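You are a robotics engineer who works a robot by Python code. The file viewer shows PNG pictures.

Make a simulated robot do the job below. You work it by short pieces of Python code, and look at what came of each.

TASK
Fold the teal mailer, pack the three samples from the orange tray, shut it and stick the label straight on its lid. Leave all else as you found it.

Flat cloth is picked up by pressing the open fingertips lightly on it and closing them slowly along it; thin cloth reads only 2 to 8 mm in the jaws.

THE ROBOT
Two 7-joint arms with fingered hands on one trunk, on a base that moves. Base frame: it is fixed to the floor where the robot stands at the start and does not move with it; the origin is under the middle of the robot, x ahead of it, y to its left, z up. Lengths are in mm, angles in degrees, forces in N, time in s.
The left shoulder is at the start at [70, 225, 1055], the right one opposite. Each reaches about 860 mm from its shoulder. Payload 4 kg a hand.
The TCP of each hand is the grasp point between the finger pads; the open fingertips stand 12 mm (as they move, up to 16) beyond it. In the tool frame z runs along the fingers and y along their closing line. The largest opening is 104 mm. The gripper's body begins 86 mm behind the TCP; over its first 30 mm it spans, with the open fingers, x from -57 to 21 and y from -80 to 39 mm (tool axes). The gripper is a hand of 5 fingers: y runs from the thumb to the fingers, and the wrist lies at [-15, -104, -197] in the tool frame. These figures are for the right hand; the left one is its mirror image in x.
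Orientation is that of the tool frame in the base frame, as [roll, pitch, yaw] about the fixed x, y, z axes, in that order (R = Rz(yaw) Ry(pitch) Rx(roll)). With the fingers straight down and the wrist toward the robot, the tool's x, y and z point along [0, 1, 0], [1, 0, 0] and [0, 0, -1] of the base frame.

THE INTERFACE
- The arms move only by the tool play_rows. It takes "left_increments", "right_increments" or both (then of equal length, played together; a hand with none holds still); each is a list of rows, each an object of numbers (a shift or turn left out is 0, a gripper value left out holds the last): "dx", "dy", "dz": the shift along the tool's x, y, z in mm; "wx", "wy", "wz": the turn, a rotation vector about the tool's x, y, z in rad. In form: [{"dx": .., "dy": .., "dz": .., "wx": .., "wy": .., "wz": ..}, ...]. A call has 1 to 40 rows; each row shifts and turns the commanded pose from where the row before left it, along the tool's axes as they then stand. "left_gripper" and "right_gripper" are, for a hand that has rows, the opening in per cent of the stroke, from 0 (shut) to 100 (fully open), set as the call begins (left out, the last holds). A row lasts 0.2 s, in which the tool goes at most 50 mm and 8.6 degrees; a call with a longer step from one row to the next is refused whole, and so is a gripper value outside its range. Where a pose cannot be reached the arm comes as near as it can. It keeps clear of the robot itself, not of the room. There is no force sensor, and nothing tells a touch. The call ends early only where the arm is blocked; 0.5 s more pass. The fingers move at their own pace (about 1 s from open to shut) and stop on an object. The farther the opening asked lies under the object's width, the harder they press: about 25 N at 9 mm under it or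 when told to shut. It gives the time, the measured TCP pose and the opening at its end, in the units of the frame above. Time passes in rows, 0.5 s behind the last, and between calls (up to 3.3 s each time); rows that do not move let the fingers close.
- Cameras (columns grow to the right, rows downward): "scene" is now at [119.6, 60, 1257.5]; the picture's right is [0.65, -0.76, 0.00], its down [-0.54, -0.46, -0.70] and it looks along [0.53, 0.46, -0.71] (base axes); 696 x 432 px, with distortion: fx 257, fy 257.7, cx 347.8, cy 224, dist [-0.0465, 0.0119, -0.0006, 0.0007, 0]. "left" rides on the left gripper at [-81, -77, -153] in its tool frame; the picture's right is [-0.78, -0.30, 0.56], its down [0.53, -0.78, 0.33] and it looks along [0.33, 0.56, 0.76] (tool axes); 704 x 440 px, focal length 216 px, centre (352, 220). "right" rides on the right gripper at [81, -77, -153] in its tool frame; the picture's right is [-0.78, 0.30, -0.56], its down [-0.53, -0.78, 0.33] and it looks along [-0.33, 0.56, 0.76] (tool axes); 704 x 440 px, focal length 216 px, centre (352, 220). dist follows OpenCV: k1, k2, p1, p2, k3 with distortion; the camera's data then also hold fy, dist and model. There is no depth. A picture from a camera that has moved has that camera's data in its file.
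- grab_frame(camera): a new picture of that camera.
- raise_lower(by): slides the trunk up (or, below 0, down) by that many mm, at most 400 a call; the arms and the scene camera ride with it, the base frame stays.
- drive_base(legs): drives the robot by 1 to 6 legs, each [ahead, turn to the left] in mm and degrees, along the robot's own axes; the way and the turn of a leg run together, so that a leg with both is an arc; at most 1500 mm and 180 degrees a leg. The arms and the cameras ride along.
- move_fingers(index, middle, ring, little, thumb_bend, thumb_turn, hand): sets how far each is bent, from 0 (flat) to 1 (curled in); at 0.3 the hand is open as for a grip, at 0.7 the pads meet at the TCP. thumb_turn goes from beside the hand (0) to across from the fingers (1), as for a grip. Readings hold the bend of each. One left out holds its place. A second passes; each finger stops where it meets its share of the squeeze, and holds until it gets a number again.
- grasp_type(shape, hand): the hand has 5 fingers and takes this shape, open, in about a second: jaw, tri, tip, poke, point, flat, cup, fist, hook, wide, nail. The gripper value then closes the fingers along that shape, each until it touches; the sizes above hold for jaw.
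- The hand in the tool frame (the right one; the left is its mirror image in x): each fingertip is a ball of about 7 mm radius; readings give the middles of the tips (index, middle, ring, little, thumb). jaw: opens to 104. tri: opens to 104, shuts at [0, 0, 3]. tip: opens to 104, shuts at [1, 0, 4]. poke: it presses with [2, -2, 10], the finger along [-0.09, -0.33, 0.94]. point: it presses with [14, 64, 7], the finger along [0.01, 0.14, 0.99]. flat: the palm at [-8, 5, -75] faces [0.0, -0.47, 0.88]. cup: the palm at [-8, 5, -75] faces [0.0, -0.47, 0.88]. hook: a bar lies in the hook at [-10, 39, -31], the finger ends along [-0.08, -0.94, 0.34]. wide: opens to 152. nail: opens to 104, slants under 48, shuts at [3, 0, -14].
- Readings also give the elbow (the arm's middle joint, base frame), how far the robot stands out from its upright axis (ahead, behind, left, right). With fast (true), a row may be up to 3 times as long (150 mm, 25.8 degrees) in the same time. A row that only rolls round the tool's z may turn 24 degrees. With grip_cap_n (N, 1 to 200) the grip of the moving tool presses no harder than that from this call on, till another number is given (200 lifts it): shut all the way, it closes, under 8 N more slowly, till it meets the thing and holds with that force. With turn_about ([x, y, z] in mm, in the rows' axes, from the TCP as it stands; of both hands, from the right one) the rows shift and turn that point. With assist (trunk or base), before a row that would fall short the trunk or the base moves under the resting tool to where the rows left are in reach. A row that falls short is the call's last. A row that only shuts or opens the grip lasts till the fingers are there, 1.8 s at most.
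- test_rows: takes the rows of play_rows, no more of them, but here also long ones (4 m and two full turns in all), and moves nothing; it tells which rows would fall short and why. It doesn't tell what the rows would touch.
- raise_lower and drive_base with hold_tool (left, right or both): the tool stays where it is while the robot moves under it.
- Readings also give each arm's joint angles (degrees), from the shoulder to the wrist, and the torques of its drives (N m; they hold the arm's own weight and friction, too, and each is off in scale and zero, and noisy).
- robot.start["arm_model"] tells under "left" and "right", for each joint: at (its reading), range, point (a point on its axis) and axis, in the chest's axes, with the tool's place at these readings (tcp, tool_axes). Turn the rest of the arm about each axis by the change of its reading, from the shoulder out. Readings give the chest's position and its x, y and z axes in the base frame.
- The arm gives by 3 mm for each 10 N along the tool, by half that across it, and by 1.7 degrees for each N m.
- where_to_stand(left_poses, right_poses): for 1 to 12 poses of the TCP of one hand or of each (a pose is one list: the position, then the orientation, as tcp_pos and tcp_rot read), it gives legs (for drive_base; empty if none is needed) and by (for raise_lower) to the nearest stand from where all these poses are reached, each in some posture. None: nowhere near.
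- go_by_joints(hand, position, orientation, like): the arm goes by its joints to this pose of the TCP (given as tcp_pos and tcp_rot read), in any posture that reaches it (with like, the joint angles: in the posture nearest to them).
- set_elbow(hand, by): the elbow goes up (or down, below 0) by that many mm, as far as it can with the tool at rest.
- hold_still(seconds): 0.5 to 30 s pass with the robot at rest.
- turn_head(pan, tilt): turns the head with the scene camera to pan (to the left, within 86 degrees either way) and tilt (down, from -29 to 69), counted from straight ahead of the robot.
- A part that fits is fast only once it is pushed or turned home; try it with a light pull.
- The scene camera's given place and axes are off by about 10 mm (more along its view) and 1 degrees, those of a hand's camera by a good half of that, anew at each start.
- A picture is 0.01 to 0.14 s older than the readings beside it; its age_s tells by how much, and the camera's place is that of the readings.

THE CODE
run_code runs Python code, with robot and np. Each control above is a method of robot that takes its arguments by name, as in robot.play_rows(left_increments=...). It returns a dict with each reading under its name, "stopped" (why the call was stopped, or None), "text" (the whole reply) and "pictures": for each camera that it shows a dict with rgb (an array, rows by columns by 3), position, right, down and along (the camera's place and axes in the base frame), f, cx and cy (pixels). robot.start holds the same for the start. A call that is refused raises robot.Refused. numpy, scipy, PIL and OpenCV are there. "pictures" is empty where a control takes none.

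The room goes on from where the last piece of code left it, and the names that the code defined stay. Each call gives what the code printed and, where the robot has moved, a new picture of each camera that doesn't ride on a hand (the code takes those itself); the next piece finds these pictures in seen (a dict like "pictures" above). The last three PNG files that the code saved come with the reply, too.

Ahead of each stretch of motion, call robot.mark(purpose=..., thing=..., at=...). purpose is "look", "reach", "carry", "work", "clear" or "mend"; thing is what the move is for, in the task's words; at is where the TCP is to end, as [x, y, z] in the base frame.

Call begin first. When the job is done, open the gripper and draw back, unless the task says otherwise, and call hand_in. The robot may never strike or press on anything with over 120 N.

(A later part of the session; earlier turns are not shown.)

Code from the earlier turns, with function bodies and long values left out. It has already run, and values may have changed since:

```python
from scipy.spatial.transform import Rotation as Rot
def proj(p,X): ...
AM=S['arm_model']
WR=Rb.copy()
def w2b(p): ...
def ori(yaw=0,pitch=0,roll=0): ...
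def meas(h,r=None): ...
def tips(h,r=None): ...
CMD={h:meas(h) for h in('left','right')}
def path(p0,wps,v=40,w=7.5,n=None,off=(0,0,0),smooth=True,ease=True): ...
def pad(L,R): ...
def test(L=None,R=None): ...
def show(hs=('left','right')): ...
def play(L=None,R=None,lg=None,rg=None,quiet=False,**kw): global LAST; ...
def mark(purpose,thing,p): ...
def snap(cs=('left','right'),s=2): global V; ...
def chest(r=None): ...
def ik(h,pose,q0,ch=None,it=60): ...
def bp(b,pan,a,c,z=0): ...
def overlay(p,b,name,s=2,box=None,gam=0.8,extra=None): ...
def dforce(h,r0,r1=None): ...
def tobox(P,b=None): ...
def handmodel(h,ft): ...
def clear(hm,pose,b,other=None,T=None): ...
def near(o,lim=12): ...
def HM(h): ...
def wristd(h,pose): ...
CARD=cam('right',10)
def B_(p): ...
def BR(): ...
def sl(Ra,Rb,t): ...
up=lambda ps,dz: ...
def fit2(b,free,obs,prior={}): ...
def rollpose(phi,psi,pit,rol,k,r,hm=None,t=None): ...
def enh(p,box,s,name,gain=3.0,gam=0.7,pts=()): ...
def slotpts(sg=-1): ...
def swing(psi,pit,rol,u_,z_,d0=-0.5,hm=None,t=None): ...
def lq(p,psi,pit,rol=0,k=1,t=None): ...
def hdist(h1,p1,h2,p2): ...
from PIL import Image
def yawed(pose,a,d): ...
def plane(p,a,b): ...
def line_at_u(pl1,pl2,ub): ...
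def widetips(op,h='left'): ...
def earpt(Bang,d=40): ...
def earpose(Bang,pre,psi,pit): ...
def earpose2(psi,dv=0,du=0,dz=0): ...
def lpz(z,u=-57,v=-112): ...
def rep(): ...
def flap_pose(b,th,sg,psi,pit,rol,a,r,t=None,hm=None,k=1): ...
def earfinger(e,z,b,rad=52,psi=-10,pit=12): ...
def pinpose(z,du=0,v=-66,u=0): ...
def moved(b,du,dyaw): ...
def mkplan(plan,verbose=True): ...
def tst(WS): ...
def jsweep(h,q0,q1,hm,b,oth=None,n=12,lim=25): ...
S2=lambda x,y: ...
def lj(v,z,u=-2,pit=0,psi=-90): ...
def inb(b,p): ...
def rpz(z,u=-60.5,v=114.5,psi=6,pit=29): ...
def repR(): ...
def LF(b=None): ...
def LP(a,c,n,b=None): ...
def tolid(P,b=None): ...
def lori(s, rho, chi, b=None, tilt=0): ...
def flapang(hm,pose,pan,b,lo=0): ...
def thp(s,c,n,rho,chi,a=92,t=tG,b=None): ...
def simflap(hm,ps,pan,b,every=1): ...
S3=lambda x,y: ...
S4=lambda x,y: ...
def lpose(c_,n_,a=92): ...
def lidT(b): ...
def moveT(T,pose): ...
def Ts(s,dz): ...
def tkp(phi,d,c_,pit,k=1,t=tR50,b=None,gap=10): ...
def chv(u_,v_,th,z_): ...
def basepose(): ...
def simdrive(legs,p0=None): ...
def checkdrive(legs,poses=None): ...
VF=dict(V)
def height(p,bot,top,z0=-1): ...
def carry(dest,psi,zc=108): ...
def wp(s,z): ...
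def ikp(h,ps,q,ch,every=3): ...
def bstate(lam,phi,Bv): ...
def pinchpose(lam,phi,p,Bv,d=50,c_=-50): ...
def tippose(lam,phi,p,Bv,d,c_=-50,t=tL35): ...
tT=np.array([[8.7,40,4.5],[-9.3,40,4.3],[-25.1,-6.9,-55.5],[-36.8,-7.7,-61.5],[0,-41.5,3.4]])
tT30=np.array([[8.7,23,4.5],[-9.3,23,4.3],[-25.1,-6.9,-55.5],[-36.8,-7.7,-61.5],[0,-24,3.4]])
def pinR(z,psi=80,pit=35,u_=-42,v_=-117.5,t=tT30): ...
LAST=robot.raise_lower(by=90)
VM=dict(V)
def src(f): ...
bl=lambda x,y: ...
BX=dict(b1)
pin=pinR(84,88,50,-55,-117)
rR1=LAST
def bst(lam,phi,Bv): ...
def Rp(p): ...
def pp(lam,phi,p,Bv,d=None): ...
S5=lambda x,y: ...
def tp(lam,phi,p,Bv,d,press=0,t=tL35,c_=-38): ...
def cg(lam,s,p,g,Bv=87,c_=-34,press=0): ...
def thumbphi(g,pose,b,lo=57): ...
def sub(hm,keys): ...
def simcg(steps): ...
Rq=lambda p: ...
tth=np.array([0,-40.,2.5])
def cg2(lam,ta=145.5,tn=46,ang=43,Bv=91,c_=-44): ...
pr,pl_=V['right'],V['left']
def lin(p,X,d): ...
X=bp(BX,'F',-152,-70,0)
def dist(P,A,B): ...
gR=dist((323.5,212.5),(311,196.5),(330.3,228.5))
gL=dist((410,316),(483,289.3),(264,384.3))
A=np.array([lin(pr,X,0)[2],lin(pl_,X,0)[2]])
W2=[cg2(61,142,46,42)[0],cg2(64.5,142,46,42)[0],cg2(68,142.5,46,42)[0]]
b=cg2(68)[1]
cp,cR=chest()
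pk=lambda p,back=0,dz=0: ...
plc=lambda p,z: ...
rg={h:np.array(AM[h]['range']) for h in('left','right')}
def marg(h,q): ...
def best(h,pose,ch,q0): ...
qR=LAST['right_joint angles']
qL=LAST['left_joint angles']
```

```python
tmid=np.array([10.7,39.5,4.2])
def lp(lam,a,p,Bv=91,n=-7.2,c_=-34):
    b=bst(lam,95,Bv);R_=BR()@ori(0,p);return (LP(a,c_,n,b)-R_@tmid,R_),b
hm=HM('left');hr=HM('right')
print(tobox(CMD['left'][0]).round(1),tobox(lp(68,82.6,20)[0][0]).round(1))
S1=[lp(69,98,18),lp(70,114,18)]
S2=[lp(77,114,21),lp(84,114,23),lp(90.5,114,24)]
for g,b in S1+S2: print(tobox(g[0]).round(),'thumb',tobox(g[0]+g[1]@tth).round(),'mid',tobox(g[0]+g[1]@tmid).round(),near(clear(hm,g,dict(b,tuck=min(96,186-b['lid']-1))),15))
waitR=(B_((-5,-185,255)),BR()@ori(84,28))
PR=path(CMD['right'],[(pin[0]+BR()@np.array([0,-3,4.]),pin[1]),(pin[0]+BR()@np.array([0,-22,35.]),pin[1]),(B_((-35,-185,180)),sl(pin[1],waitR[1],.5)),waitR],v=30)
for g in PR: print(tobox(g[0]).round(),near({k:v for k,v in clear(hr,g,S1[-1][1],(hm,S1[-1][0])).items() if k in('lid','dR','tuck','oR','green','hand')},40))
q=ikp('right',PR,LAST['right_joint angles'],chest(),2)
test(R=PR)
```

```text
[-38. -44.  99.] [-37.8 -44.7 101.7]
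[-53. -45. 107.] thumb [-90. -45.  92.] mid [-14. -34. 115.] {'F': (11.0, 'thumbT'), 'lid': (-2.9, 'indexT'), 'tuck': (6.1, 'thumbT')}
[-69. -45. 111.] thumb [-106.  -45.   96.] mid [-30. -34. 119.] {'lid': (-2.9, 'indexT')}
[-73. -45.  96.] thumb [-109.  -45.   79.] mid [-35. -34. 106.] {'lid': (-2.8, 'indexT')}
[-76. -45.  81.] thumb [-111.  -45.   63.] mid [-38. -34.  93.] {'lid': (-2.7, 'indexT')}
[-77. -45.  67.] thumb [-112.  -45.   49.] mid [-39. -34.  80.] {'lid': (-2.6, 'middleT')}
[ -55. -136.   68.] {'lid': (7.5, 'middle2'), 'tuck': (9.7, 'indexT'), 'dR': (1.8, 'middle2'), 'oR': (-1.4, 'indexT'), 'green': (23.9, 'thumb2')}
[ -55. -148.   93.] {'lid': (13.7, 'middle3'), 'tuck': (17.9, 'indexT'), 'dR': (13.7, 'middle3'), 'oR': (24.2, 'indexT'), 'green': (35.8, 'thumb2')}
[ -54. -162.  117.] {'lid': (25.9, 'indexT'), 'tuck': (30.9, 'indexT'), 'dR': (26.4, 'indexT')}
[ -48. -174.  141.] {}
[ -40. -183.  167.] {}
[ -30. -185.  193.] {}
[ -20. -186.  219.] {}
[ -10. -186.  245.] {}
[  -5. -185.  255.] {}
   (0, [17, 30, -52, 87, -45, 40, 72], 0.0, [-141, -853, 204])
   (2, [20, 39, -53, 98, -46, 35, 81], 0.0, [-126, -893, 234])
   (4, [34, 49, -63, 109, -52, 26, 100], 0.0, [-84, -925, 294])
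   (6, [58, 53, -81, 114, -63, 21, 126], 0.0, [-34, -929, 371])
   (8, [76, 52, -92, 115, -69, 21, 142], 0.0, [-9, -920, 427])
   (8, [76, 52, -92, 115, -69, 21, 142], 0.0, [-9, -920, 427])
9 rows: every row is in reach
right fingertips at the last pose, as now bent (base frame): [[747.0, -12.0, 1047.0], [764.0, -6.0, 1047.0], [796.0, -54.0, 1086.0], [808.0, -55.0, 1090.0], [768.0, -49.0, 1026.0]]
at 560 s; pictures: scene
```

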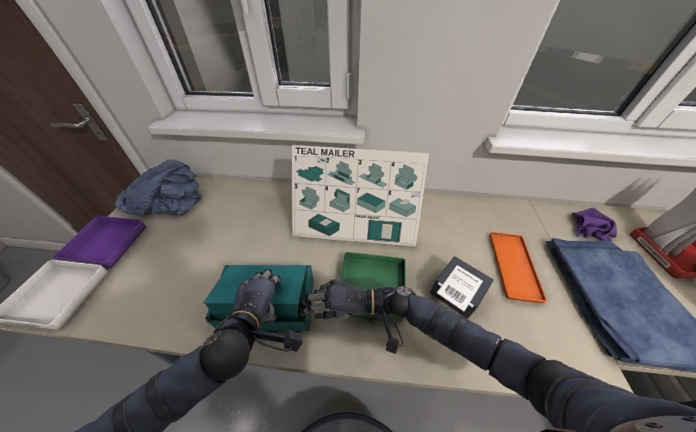

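```python
S1=[lp(69,98,18,n=-5.5),lp(70.5,114,18,n=-6)]
S2=[lp(77,114,21,n=-6),lp(84,114,23,n=-6),lp(90,114,24,n=-6)]
mark('work','teal mailer: press the lid home',S2[-1][0][0])
play(L=path(CMD['left'],[s[0] for s in S1],n=4),quiet=True)
tb=[tobox(t).round(1) for t in tips('left')];print(tb,LAST['left_opening'])
assert tb[4][0]<-98
rL3=LAST
PR1=path(CMD['right'],[(pin[0]+BR()@np.array([0,-3,4.]),pin[1]),(pin[0]+BR()@np.array([0,-22,35.]),pin[1]),(B_((-50,-172,135)),sl(pin[1],waitR[1],.25))],n=6)
PL=[CMD['left']]*3+path(CMD['left'],[s[0] for s in S2],n=6)
play(L=PL,R=PR1,quiet=True)
print([tobox(t).round(1) for t in tips('left')],LAST['left_opening'],(meas('left')[0]-CMD['left'][0]).round(1));dforce('left',rL3)
b=bst(90,88,90)
snap([]);overlay(V['right'],b,'r.png',2);overlay(V['left'],b,'l.png',2);overlay(V['scene'],b,'scene.png',6,(170,220,370,360))
```

```text
[array([-27.3, -50.3, 119.9]), array([-26.9, -34.2, 121. ]), array([-31.5, -18.1, 122.8]), array([-32.2,  -2. , 136.2]), array([-103.7,  -44.4,   96.2])] 66.0
[array([-39.4, -51.5,  79. ]), array([-38. , -33.9,  80.2]), array([-41.1, -17.9,  83. ]), array([-43.2,  -1.8,  96.2]), array([-110.4,  -44.5,   49.5])] 63.6 [0.5 0.1 0.6]
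left dF on hand [-5.7  1.7  0.4] dtau [ 1.14 -1.4   1.12  0.06 -0.58  0.78  0.06]
at 563 s; pictures: scene, r.png, l.png, scene.png
```

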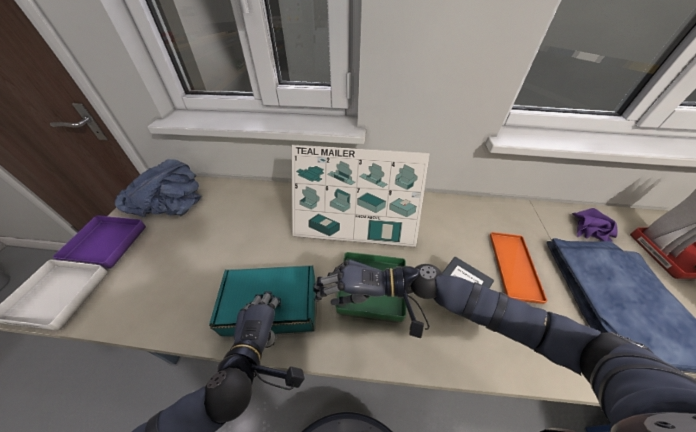

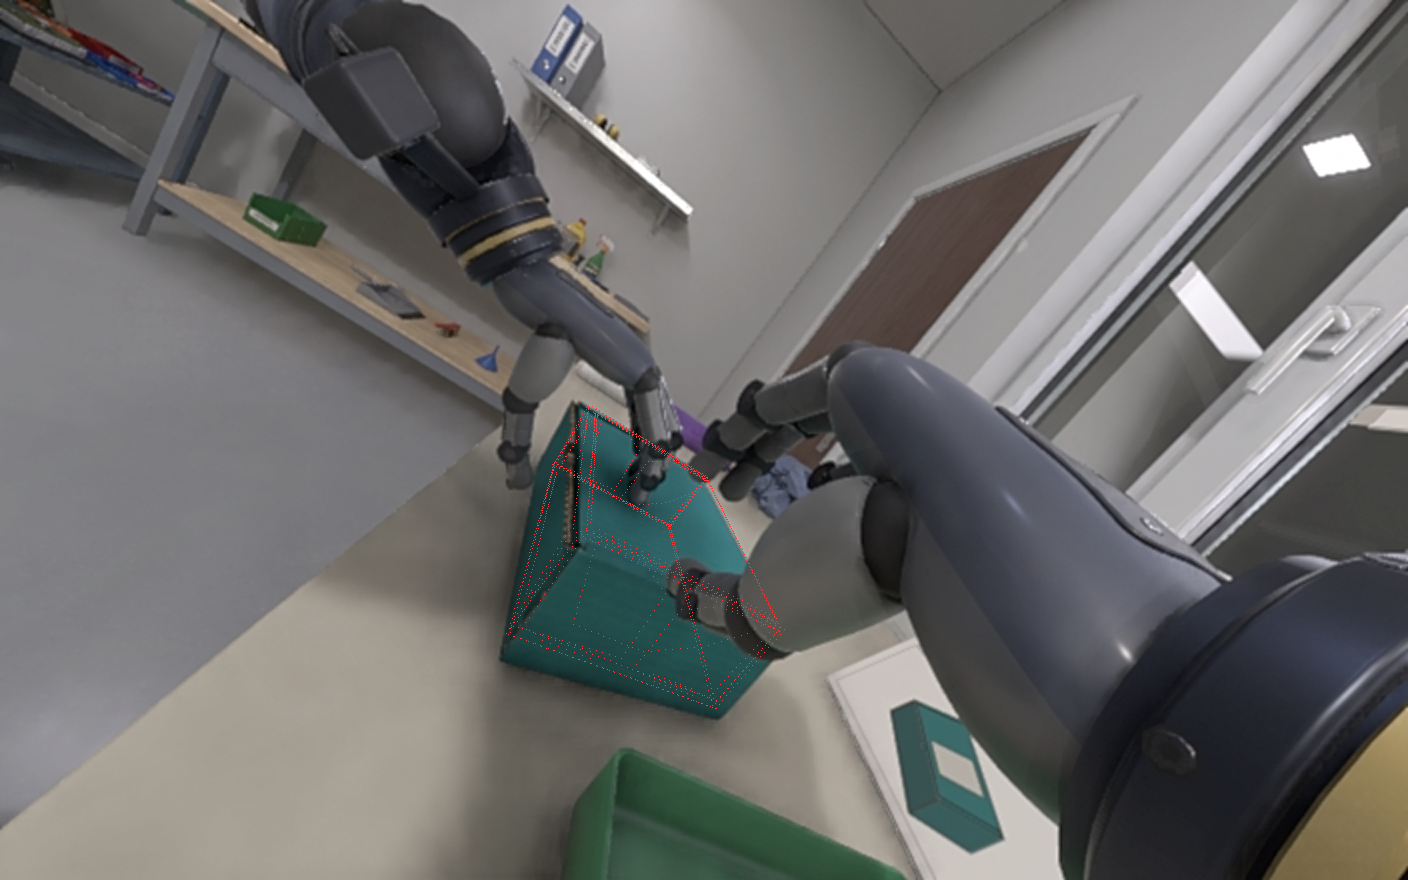

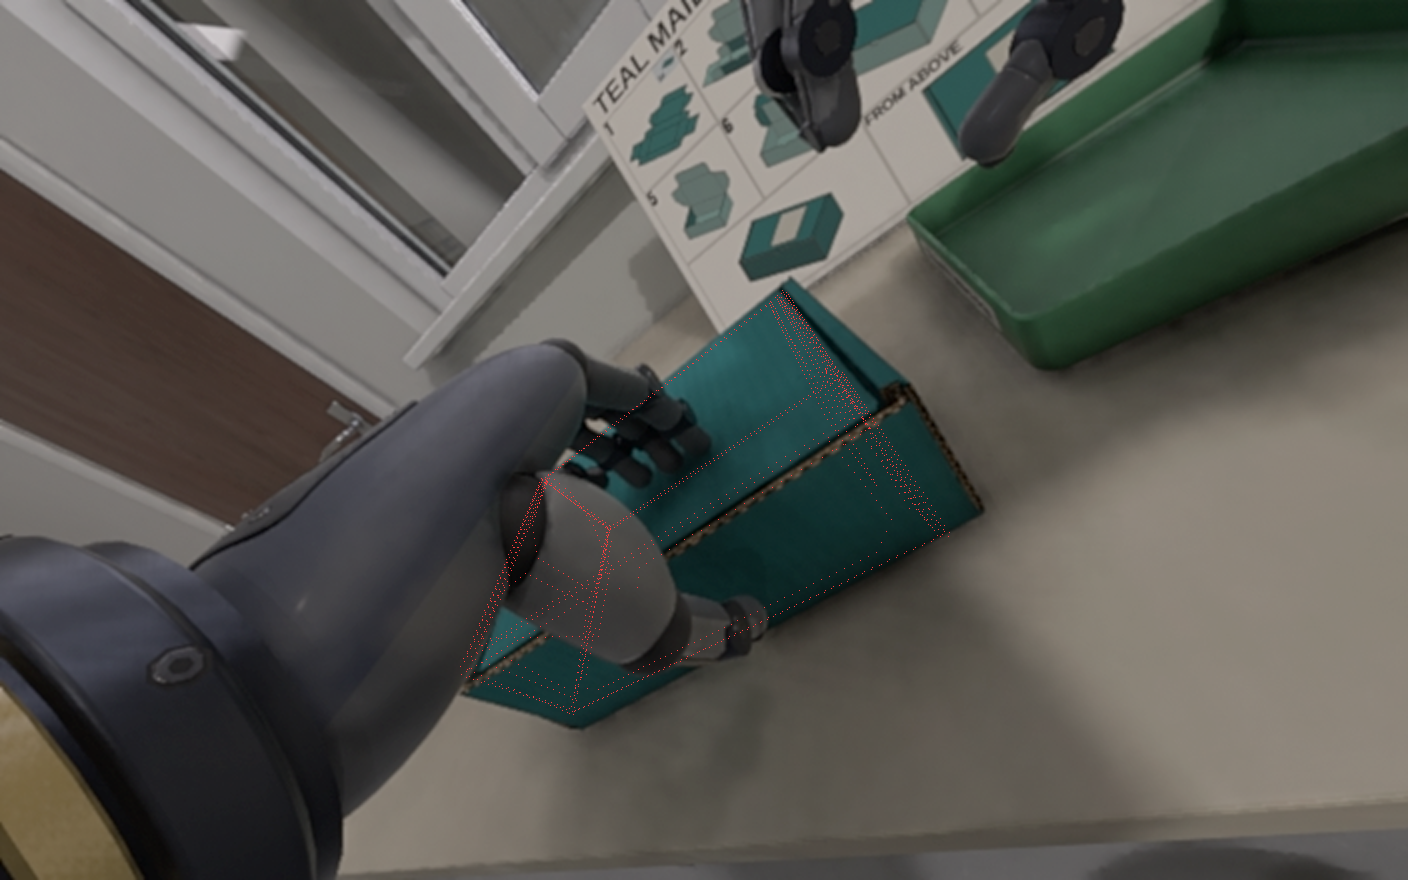

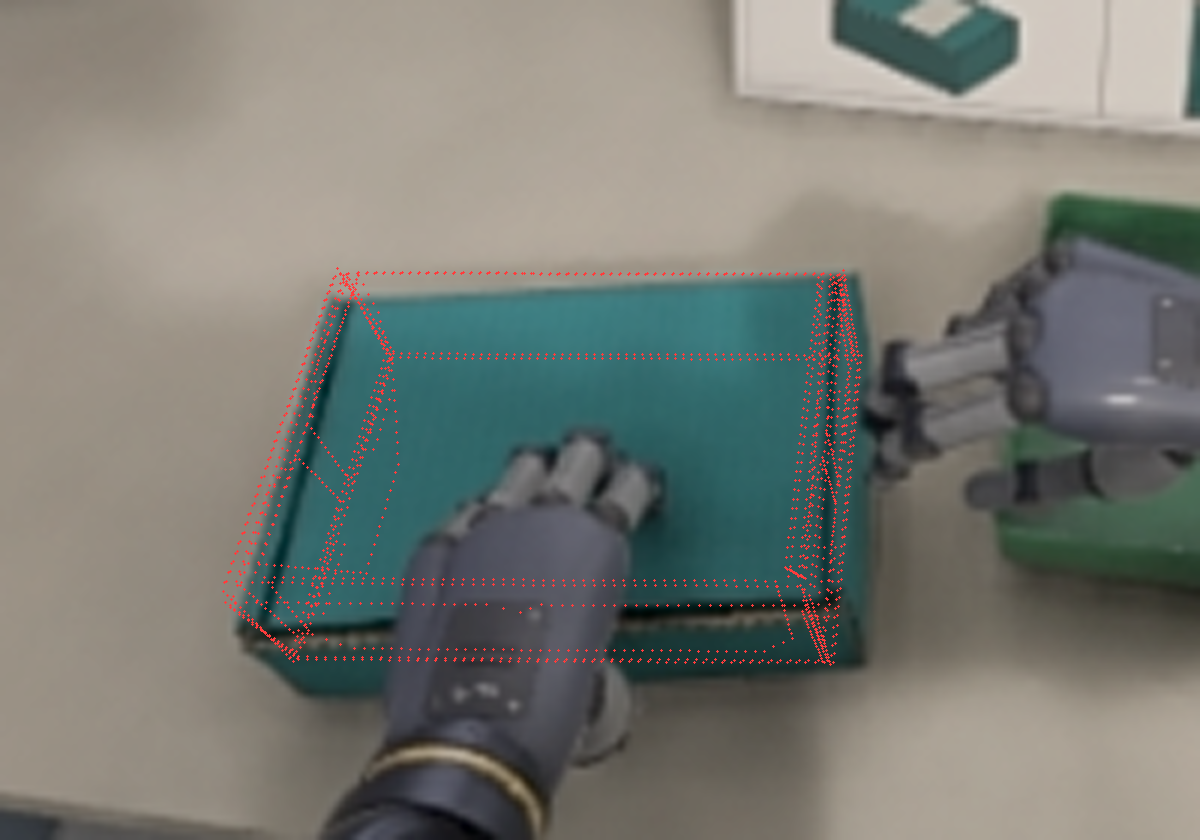

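```python
enh(V['right'],(240,190,400,370),6,'a.png',2.0)
enh(V['left'],(215,125,505,375),4,'b.png',3.0)
enh(V['scene'],(200,255,325,345),9,'c.png',2.2)
```

```text
at 563 s; pictures: a.png, b.png, c.png
```

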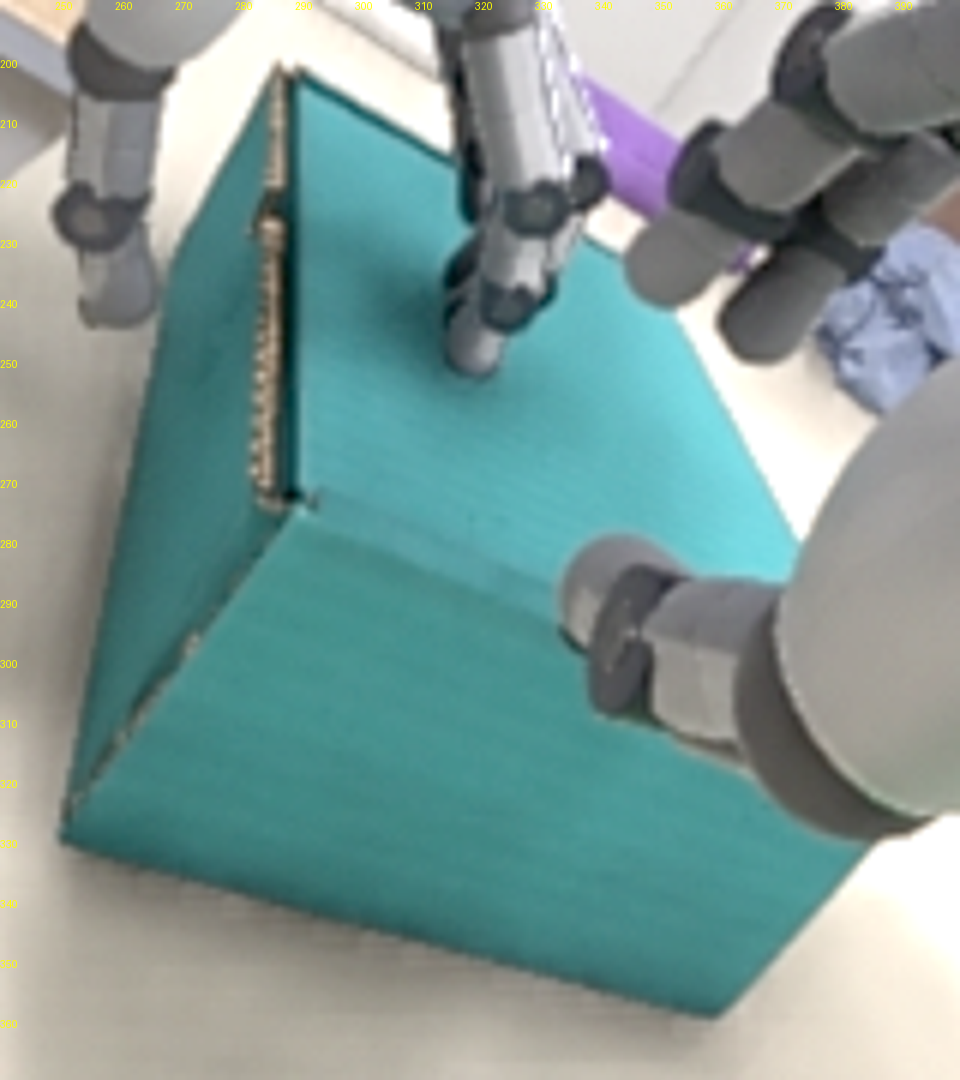

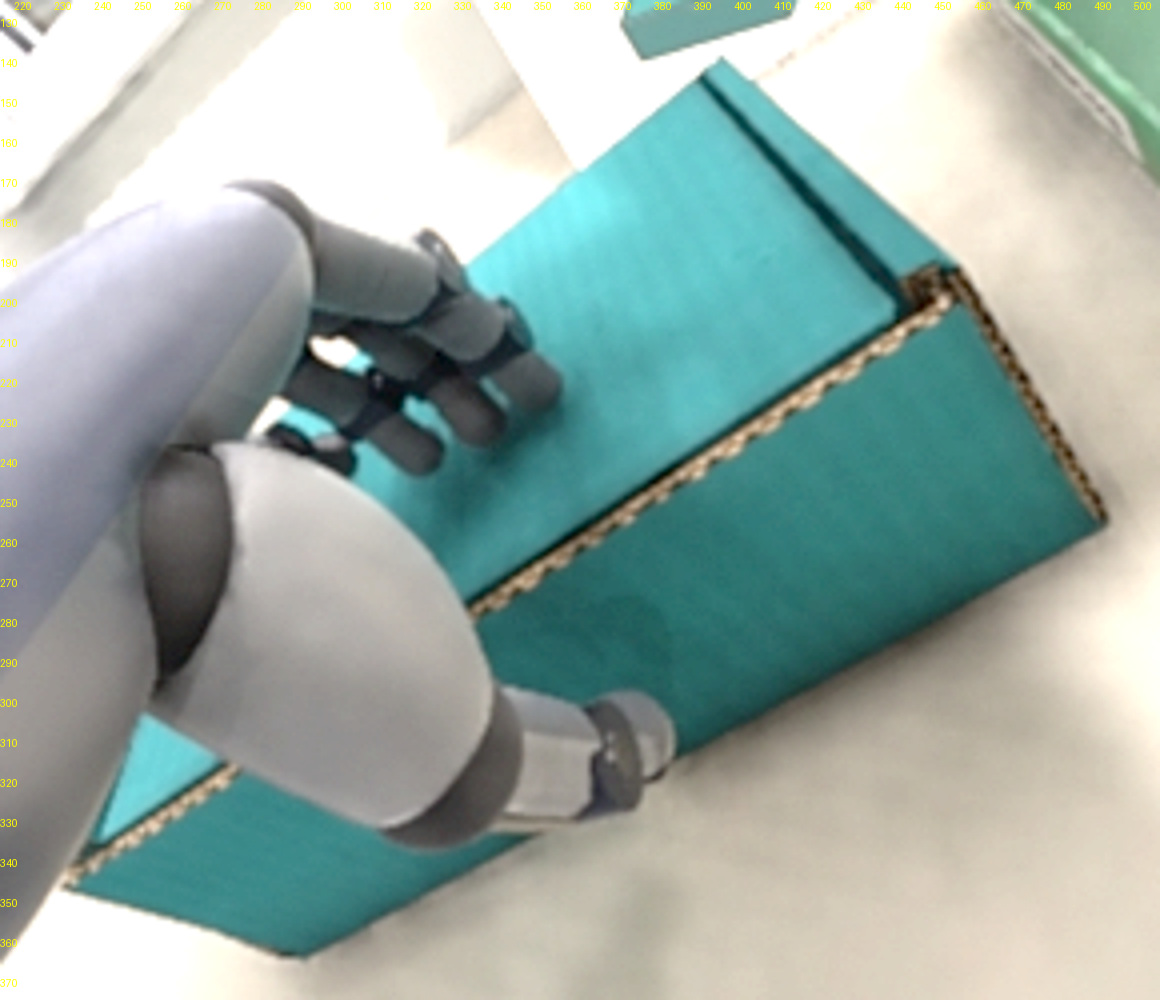

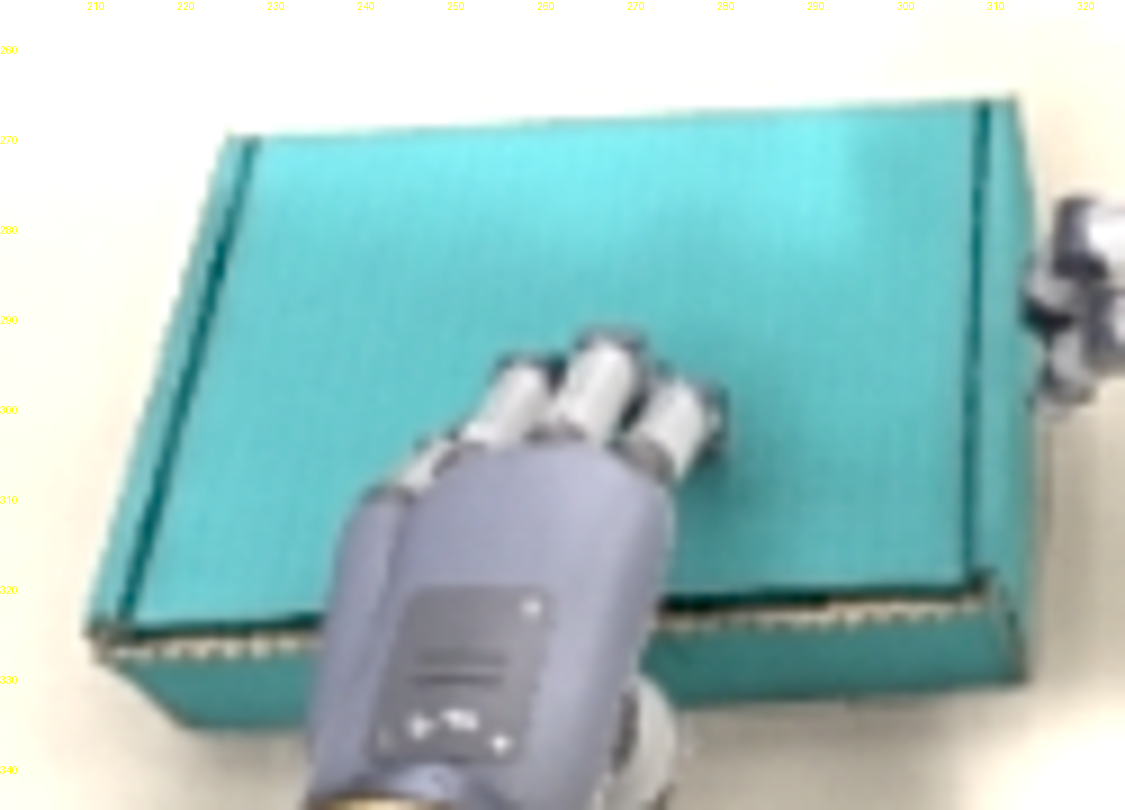

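```python
pr,pl_,sc=V['right'],V['left'],V['scene']
obs=[(pr,'base',-78,-121.5,-2.5,(249.5,329.5)),(pr,'base',78,-121.5,-2.5,(358.5,359)),(pr,'F',-152,-117,-1.5,(283.5,273.5)),(pr,'F',-152,117,-1.5,(286,200)),(pr,'oR',-77,-197,-1.5,(290,274.5)),(pr,'oL',-77,197,-1.5,(289,200.5)),
(pl_,'lid',302,-109,-3,bl(438,201)),(pl_,'lid',153,-109,-3,bl(388,144)),(pl_,'oR',77,-197,-3,bl(394.5,139)),(pl_,'oR',-77,-197,-3,bl(453.5,191)),(pl_,'F',-152,-117,-1.5,bl(451.5,198.5)),(pl_,'F',-152,117,-1.5,bl(230.5,345.5)),(pl_,'base',-78,-121.5,-2.5,bl(491.5,254.5)),(pl_,'base',-78,121.5,-2.5,bl(289,364)),(pl_,'lid',302,109,-3,bl(239.5,334)),
(sc,'lid',153,-109,-3,(308+.75,265.6)),(sc,'lid',302,-109,-3,(306.3+.75,318.5)),(sc,'lid',302,109,-3,(214.3+.75,323.3)),(sc,'lid',153,109,-3,(228.3+.75,269.6)),(sc,'base',-78,-121.5,-2.5,(313.5+.75,330.3)),(sc,'base',-78,121.5,-2.5,(220.5+.75,335.3))]
b1=fit2(dict(BX,B=90,lid=91,tuck=88,yaw=10),['u','v','yaw','B','lid','F'],obs,{'B':(90,2),'F':(85,2)});print('lam',b1['lid']+b1['B']-90)
BX=dict(b1);BX.update(dL=103,dR=93)
print([tobox(t).round(1) for t in tips('left')],'lid top front',tobox(bp(BX,'lid',302,0,-3)).round(1),'tuck tip',tobox(bp(BX,'tuck',372,0,-3)).round(1))
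```

```text
{'u': 38.4, 'v': -264.7, 'yaw': 10.4, 'B': 92.6, 'lid': 88.0, 'F': 85.2} res [0.8 1.  2.5 0.6 1.2 0.6 1.4 1.1 1.1 0.4 2.3 2.8 2.  2.9 0.5 1.2 1.1 0.3
 0.6 0.4 0.6]
lam 90.6
[array([-36.2, -40.7,  79. ]), array([-33.6, -23.2,  80.2]), array([-35.5,  -7. ,  83. ]), array([-36.5,   9.1,  96.2]), array([-106.5,  -28.8,   49.5])] lid top front [-76.    0.   74.9] tuck tip [-79.2   0.    3.4]
at 563 s; pictures: none, as the robot has not moved
```

```python
print(VF.keys() if isinstance(VF,dict) else type(VF))
p=VF['right']
LC=np.array([(90.1,-710.1,69),(44.3,-773.3,69),(138.7,-842.2,69),(183.8,-778.6,69)])
q=proj(p,LC);print(q.round(),p['position'].round())
x0,y0=np.clip(q.min(0)-60,0,None).astype(int);x1,y1=np.minimum(q.max(0)+60,[704,440]).astype(int)
enh(p,(x0,y0,x1,y1),5,'a.png',1.3,0.7,[(X,'red') for X in LC])
enh(VM['scene'],(420,240,510,330),10,'b.png',1.3,0.6,[(X,'red') for X in LC])
print(type(CARD),getattr(CARD,'shape',None))
if hasattr(CARD,'shape'): Image.fromarray(CARD).save('c.png')
```

```text
dict_keys(['left', 'right', 'scene'])
[[270. 249.]
 [296. 301.]
 [353. 266.]
 [331. 227.]] [ -58. -685.  350.]
<class 'dict'> None
at 563 s; pictures: a.png, b.png
```

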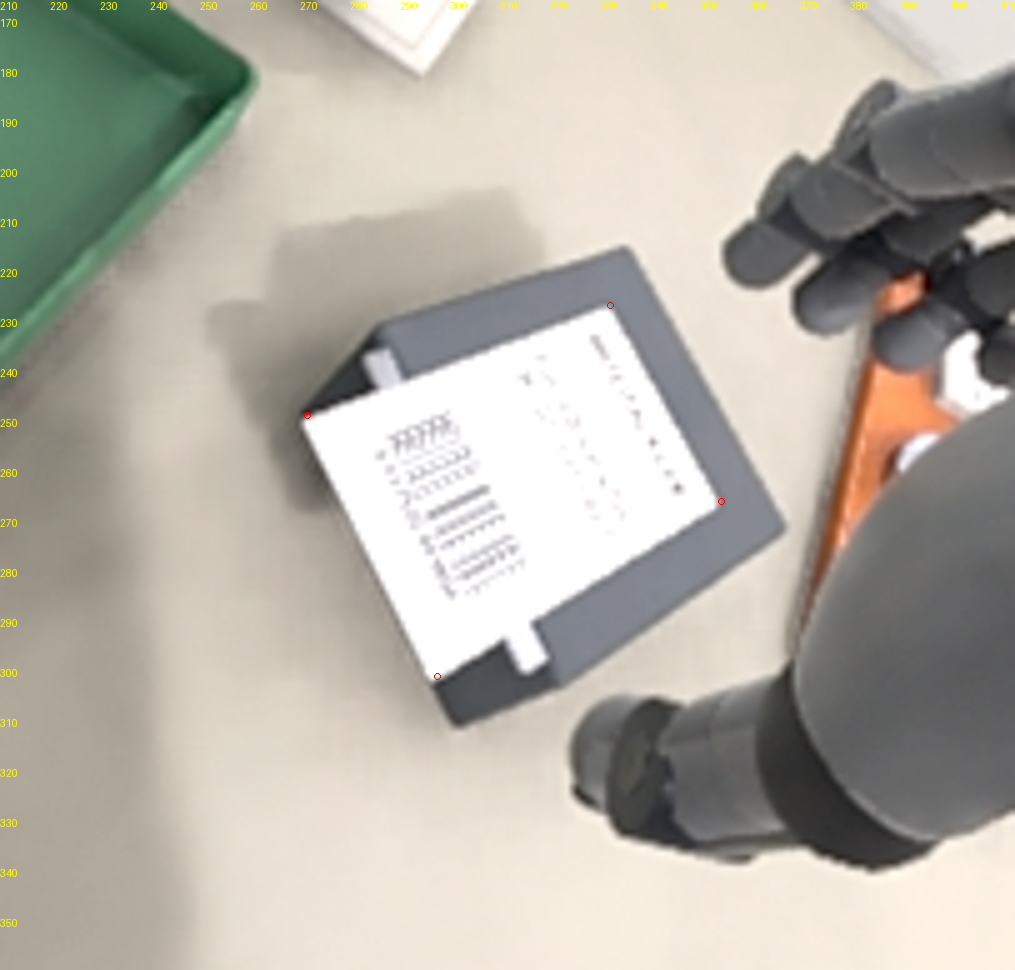

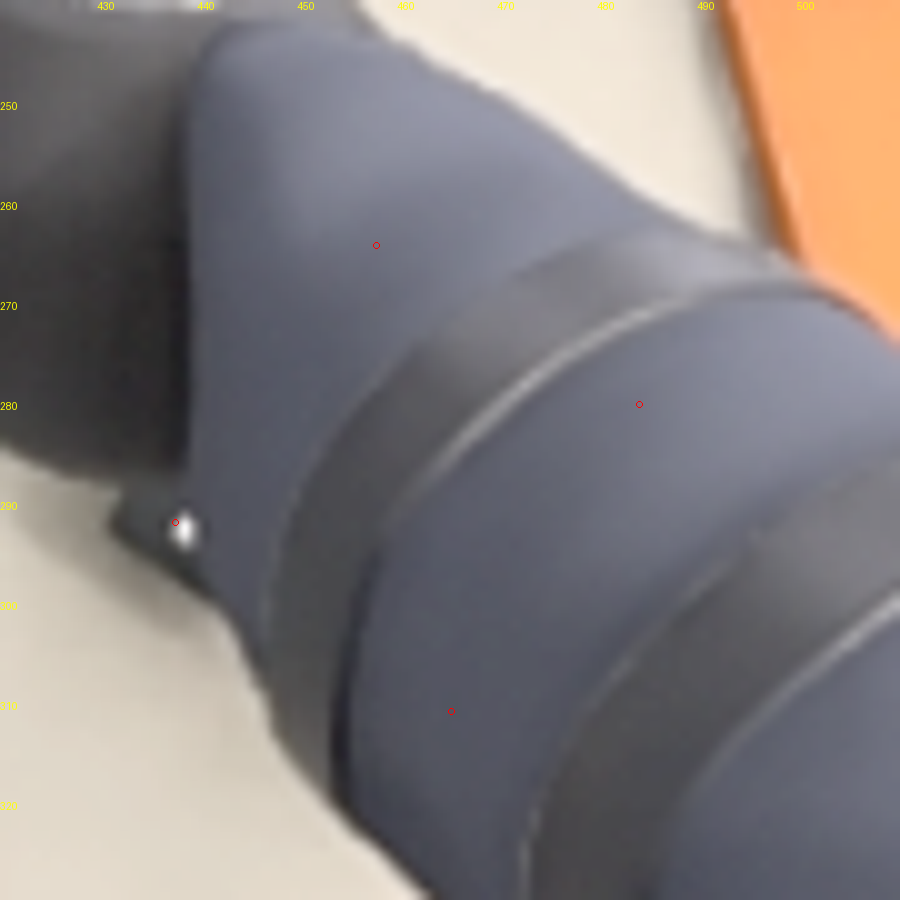

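```python
rL3=LAST
g0=CMD['left']
play(L=path(g0,[up(g0,-6)],n=2),quiet=True)
print([tobox(t).round(1) for t in tips('left')[:3]],(meas('left')[0]-CMD['left'][0]).round(1));dforce('left',rL3)
liftL=(g0[0]+np.array([-4,-22,62.]),ori(2,33))
mark('clear','teal mailer: lid',liftL[0])
play(L=path(CMD['left'],[up(g0,14),liftL],n=5),quiet=True)
snap([])
enh(V['right'],(240,170,400,370),5,'a.png',2.0)
overlay(V['left'],BX,'b.png',2)
enh(V['scene'],(200,255,325,345),9,'c.png',2.2)
```

```text
[array([-36.2, -41.4,  77.1]), array([-33.5, -23.5,  80.1]), array([-35.6,  -7.8,  81.1])] [ 0.7 -0.6  4.4]
left dF on hand [ 3.7 -0.7  2.5] dtau [-2.55  0.68 -1.15 -1.3   0.6  -0.54  0.07]
at 566 s; pictures: scene, a.png, b.png, c.png
```

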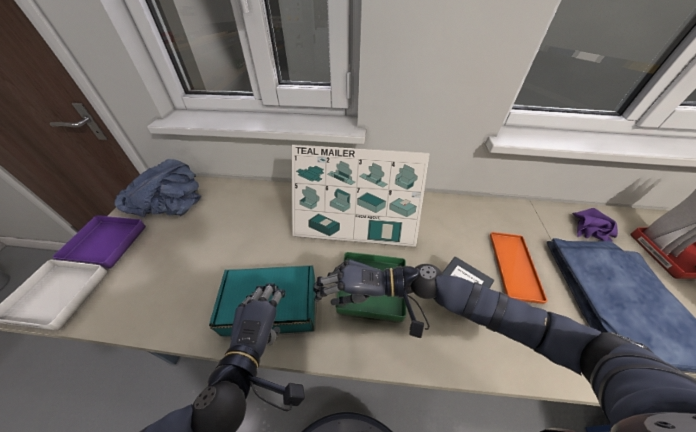

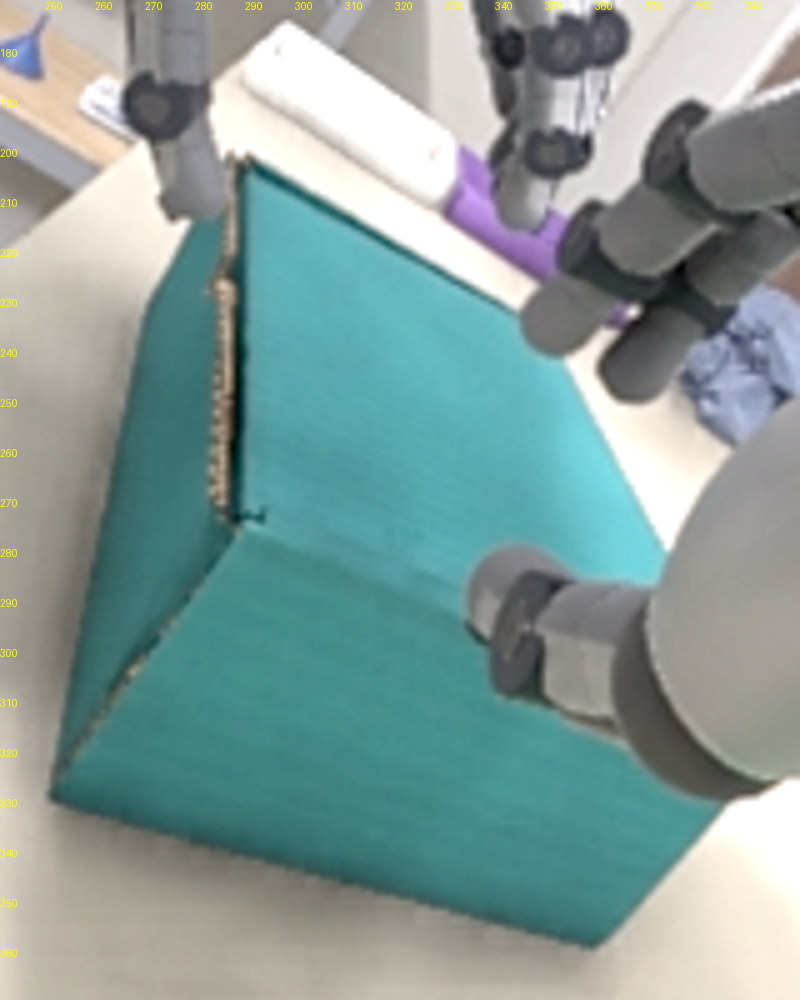

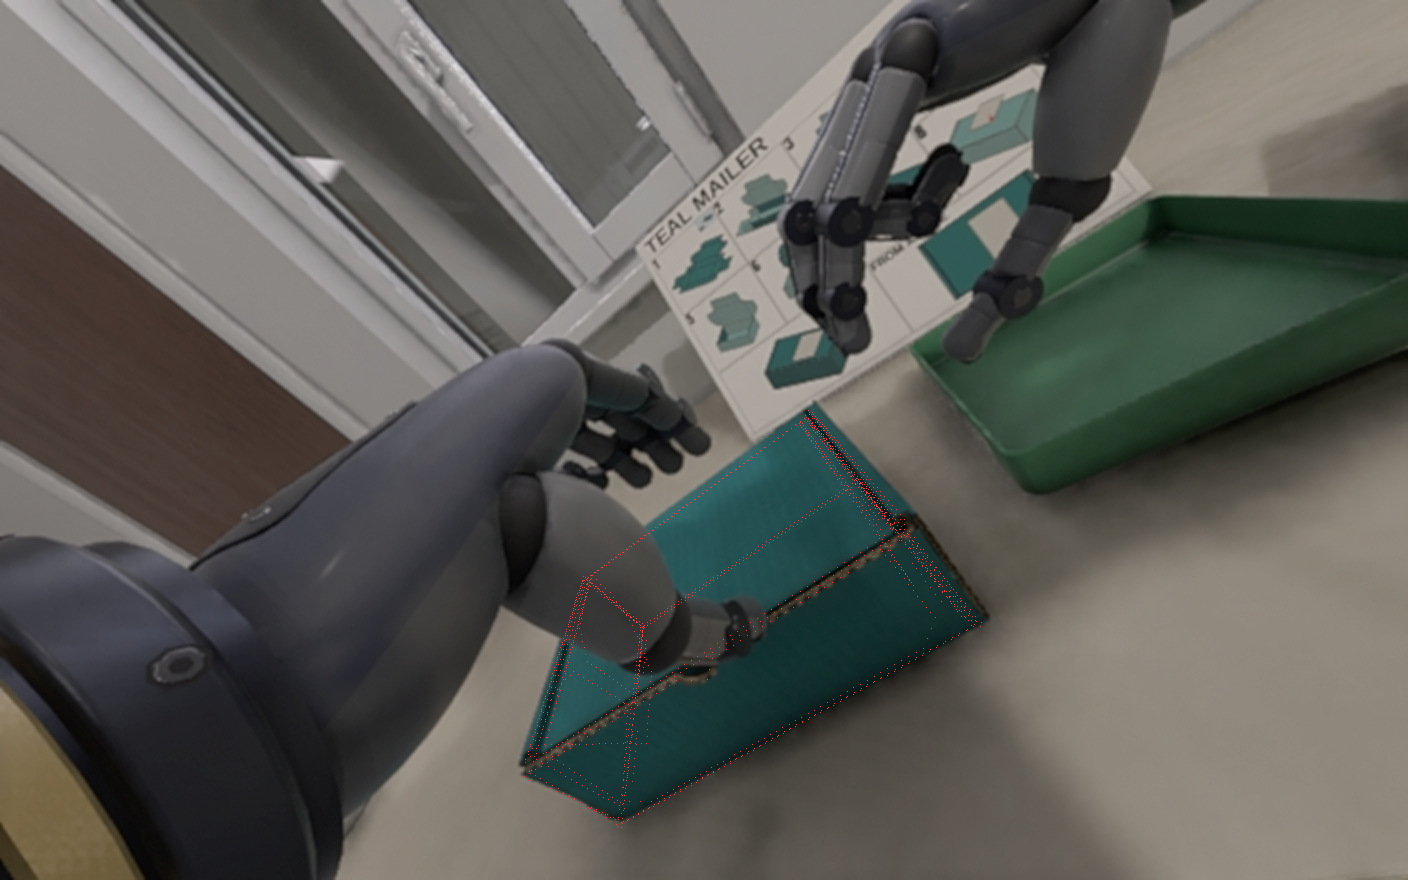

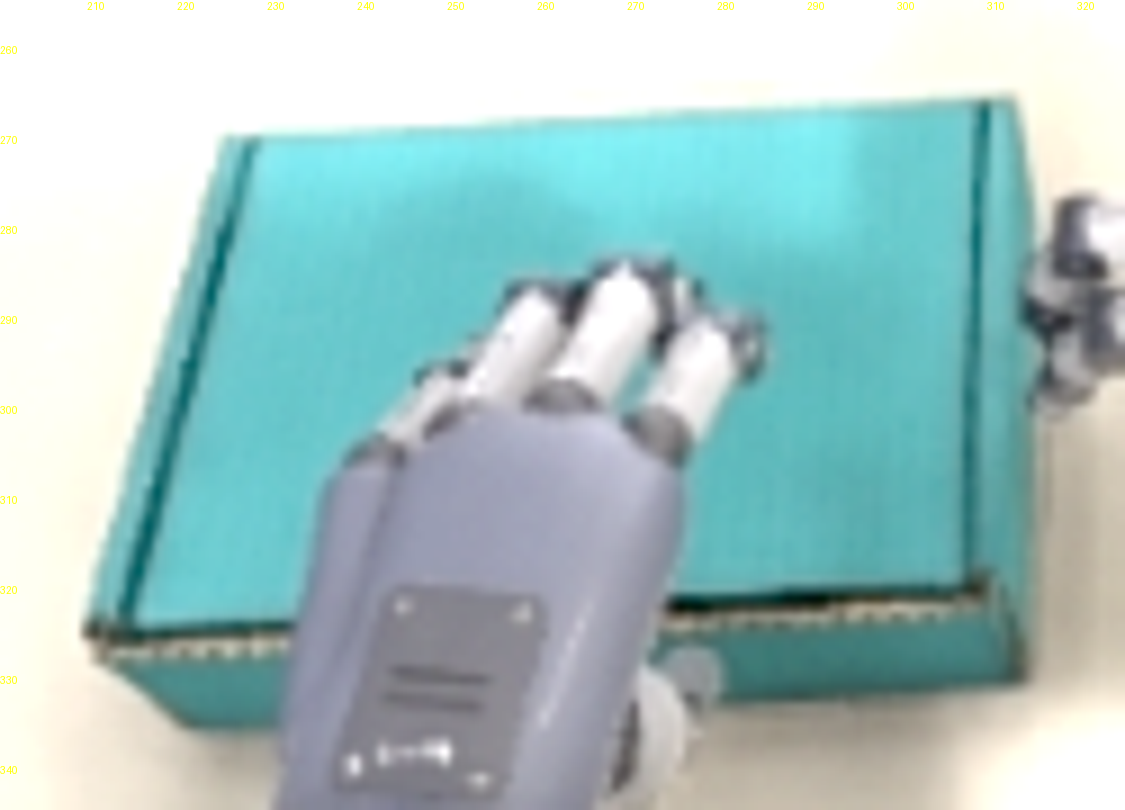

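```python
show()
LAX=-35.8;ax_=np.array([np.cos(np.radians(LAX)),np.sin(np.radians(LAX)),0]);LFr=np.array([67.2,-741.7,69.])
def pk(p,ins=10,dz=0,psi=LAX,lat=0): return (LFr+ax_*ins+np.array([-ax_[1],ax_[0],0])*lat+[0,0,dz],ori(psi,p))
tTL=tT.copy();tTL[:,0]*=-1;hTL=handmodel('left',tTL);tT30L=tT30.copy();tT30L[:,0]*=-1;hT30L=handmodel('left',tT30L)
waitR=(B_((5,-190,275)),BR()@ori(84,28))
preL=pk(60,-50,14)
PL=path(CMD['left'],[(np.array([-45,-400,135.]),ori(-10,44)),(np.array([-35,-560,125.]),ori(-25,54)),(np.array([0,-680,98.]),ori(-34,59)),preL],v=42)
PR=path(CMD['right'],[(B_((-25,-180,215)),sl(CMD['right'][1],waitR[1],.6)),waitR],v=36)
PL2=[CMD['left']]*2+PL
a_,b_,n_=pad(PL2,PR);hr=HM('right')
for x,y in zip(a_,b_): print(x[0].round(),y[0].round(),round(wristd('left',x)),near(clear(hTL,x,BX,(hr,y)),45))
q=ikp('left',PL+[pk(60,-10),pk(60,10)],LAST['left_joint angles'],chest(),2);q=ikp('right',PR,LAST['right_joint angles'],chest(),3)
test(L=PL2+[pk(60,-10),pk(60,10)],R=PR)
print(near(clear(hT30L,pk(60,10),BX),40))
```

```text
left tcp [ -31.2 -332.2  129.2] err [ 0.3 -1.5  0.9] rot err [ 0.  -0.2  0.1] open 63.3 jaw elbow [-428.  -89.  222.]
   tips [[3.4, -337.7, 146.0], [3.3, -320.1, 147.0], [-0.0, -304.2, 149.6], [-4.8, -288.3, 162.3], [-62.2, -333.2, 105.6]]
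   q [-2.8, 41.9, -54.1, 134.1, -41.2, -58.1, 68.9] tau [4.01, 5.23, 2.19, 4.31, -0.98, 0.51, -0.06]
right tcp [  12.3 -435.4  134.1] err [-1.  -3.2  0.1] rot err [ 0.1  0.2 -0.2] open 31.5 tri elbow [-113. -910.  254.]
   tips [[2.0, -416.3, 146.5], [20.3, -416.1, 147.6], [40.7, -478.2, 168.7], [51.5, -483.8, 171.0], [13.2, -450.0, 115.5]]
   q [23.3, 43.7, -55.3, 104.1, -50.3, 30.6, 90.2] tau [8.65, 3.91, 5.44, 4.94, 0.54, 0.06, 0.07]
[ -32. -331.  128.] [  20. -436.  151.] 287 {'F': (33.8, 'thumbT'), 'lid': (39.2, 'thumbT'), 'tuck': (39.2, 'thumbT')}
[ -32. -331.  128.] [  31. -441.  180.] 287 {'F': (33.8, 'thumbT'), 'lid': (39.2, 'thumbT'), 'tuck': (39.2, 'thumbT')}
[ -36. -348.  131.] [  43. -446.  208.] 289 {'F': (39.2, 'thumbT'), 'lid': (44.9, 'thumbT'), 'tuck': (44.9, 'thumbT')}
[ -43. -378.  134.] [  57. -448.  236.] 297 {}
[ -45. -409.  135.] [  72. -450.  263.] 311 {}
[ -44. -448.  134.] [  78. -451.  274.] 327 {}
[ -42. -487.  132.] [  78. -451.  274.] 346 {}
[ -39. -525.  128.] [  78. -451.  274.] 368 {}
[ -35. -563.  125.] [  78. -451.  274.] 392 {}
[ -28. -601.  119.] [  78. -451.  274.] 418 {}
[ -18. -637.  111.] [  78. -451.  274.] 449 {}
[  -4. -672.  101.] [  78. -451.  274.] 482 {}
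[  16. -702.   88.] [  78. -451.  274.] 517 {'disp': (39.4, 'thumbT')}
[  27. -712.   83.] [  78. -451.  274.] 531 {'table': (41.4, 'thumbT'), 'disp': (26.2, 'thumbT')}
   (0, [-4, 42, -55, 134, -46, -54, 71], 0.0, [-435, -91, 222])
   (2, [-7, 38, -60, 129, -63, -43, 78], 0.0, [-443, -110, 209])
   (4, [-5, 29, -65, 122, -72, -37, 80], 0.0, [-427, -153, 182])
   (6, [-1, 20, -69, 112, -82, -31, 87], 0.0, [-401, -197, 162])
   (8, [4, 10, -74, 98, -92, -30, 98], 0.0, [-357, -243, 152])
   (10, [15, 0, -82, 80, -100, -34, 115], 0.0, [-287, -286, 161])
   (12, [23, -9, -87, 62, -101, -38, 128], 0.0, [-237, -328, 182])
   (13, [26, -12, -89, 57, -101, -39, 131], 0.0, [-222, -345, 192])
   (0, [29, 46, -59, 107, -53, 28, 97], 0.0, [-94, -917, 273])
   (3, [58, 53, -75, 112, -62, 28, 126], 0.0, [-30, -927, 370])
   (5, [70, 52, -80, 111, -62, 33, 134], 0.0, [-11, -921, 408])
16 rows: left hand would fall short: row 16 (row 16: the arm would meet the robot's body; short by 20.0 mm and 0.0 degrees; the last pose is in reach with the trunk moved by -250.0 mm; with assist the robot looks for a place from which the rows are in reach)
left fingertips at the last pose, as now bent (base frame): [[886.0, -332.0, 886.0], [892.0, -316.0, 887.0], [894.0, -300.0, 889.0], [891.0, -282.0, 897.0], [851.0, -314.0, 820.0]]
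right fingertips at the last pose, as now bent (base frame): [[766.0, -18.0, 1067.0], [783.0, -12.0, 1067.0], [818.0, -57.0, 1105.0], [830.0, -57.0, 1110.0], [790.0, -54.0, 1045.0]]
{'disp': (-30.5, 'thumbT')}
at 566 s; pictures: scene
```

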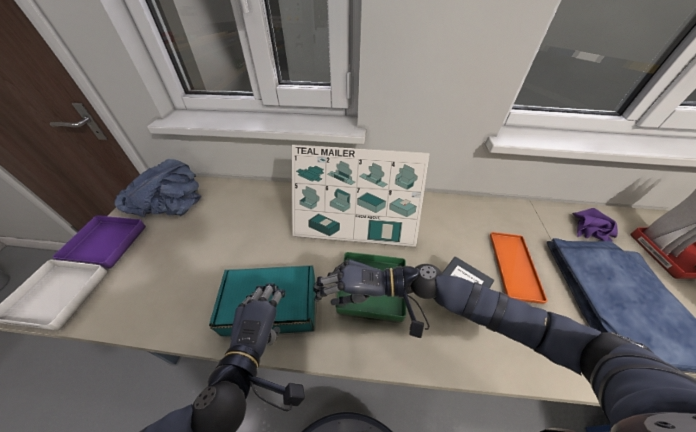

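```python
def pb(pose): return [*np.round(w2b(pose[0]),1).tolist(),*np.round(Rot.from_matrix(WR@pose[1]).as_euler('xyz',degrees=True),1).tolist()]
plc=lambda p,z:(B_((-48,-25,z)),BR()@ori(0,p))
prsR=(B_((35,-25,85)),BR()@ori(85,25))
r=robot.where_to_stand(left_poses=[pb(pk(60,10)),pb(pk(68,18)),pb(pk(60,20,-5)),pb(plc(83,92)),pb(plc(62,130))],right_poses=[pb(waitR),pb(prsR)]);print(r['text'])
cp,cR=chest()
for th in(2,-3,-8):
    ch=chv(cp[0],cp[1],th,cp[2]);print(th,'L pick',best('left',pk(62,12),ch,LAST['left_joint angles']),'\n   L place',best('left',plc(83,92),ch,LAST['left_joint angles']),'\n   R press',best('right',prsR,ch,LAST['right_joint angles']),'\n   R press near',best('right',(B_((-40,10,85)),prsR[1]),ch,LAST['right_joint angles']))
checkdrive([[0,-16]])
```

```text
legs: [[0.0, -26.6], [167.7, 0.0], [0.0, 26.6]]
by: -100.0
2 L pick ([25, -3, -84, 64, -98, -45, 126], 0.0, 20, [-190, -332, 181]) 
   L place ([-8, 35, -57, 90, -115, -88, 131], 0.0, 27, [-362, -124, 199]) 
   R press ([56, 0, -84, 60, -66, 34, 112], 0.0, 23, [-41, -720, 294]) 
   R press near ([60, 2, -98, 76, -76, 18, 133], 0.0, 25, [-31, -729, 309])
-3 L pick ([23, 1, -80, 68, -97, -46, 123], 0.0, 24, [-180, -327, 176]) 
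   L place ([-13, 36, -53, 91, -115, -90, 131], 0.0, 25, [-350, -122, 206]) 
   R press ([55, -7, -83, 52, -65, 38, 107], 0.0, 16, [-63, -706, 295]) 
   R press near ([57, -4, -96, 70, -74, 23, 127], 0.0, 19, [-58, -725, 298])
-8 L pick ([21, 5, -76, 72, -97, -47, 121], 0.0, 28, [-170, -322, 171]) 
   L place ([-18, 36, -48, 92, -116, -93, 132], 0.0, 22, [-338, -121, 213]) 
   R press ([55, -15, -83, 44, -63, 42, 102], 0.0, 8, [-84, -688, 300]) 
   R press near ([54, -10, -93, 65, -73, 28, 121], 0.0, 13, [-85, -718, 290])
end [-389.5 -522.9   -2.2]
{('left', 'F'): (25.7, 'thumbT', [-389.0, -523.0, 3.0]), ('left', 'lid'): (29.3, 'thumbT', [-389.0, -523.0, 4.0]), ('left', 'tuck'): (29.7, 'thumbT', [-389.0, -523.0, 5.0]), ('left', 'eFR'): (27.6, 'thumbT', [-389.0, -523.0, 3.0]), ('left', 'dR'): (33.1, 'thumbT', [-389.0, -523.0, 4.0]), ('left', 'oR'): (26.1, 'thumbT', [-389.0, -523.0, 3.0]), ('left', 'sR'): (28.1, 'thumbT', [-389.0, -523.0, 3.0]), ('left', 'iR'): (28.5, 'thumbT', [-389.0, -523.0, 3.0]), ('right', 'F'): (69.2, 'thumbT', [-389.0, -523.0, 14.0]), ('right', 'eFR'): (66.1, 'thumbT', [-389.0, -523.0, 14.0]), ('right', 'oR'): (61.8, 'thumbT', [-389.0, -523.0, 14.0]), ('right', 'sR'): (61.8, 'thumbT', [-389.0, -523.0, 14.0]), ('right', 'iR'): (67.4, 'thumbT', [-389.0, -523.0, 14.0]), ('right', 'green'): (67.5, 'thumbT', [-389.0, -523.0, 5.0])}
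at 566 s; pictures: scene
```

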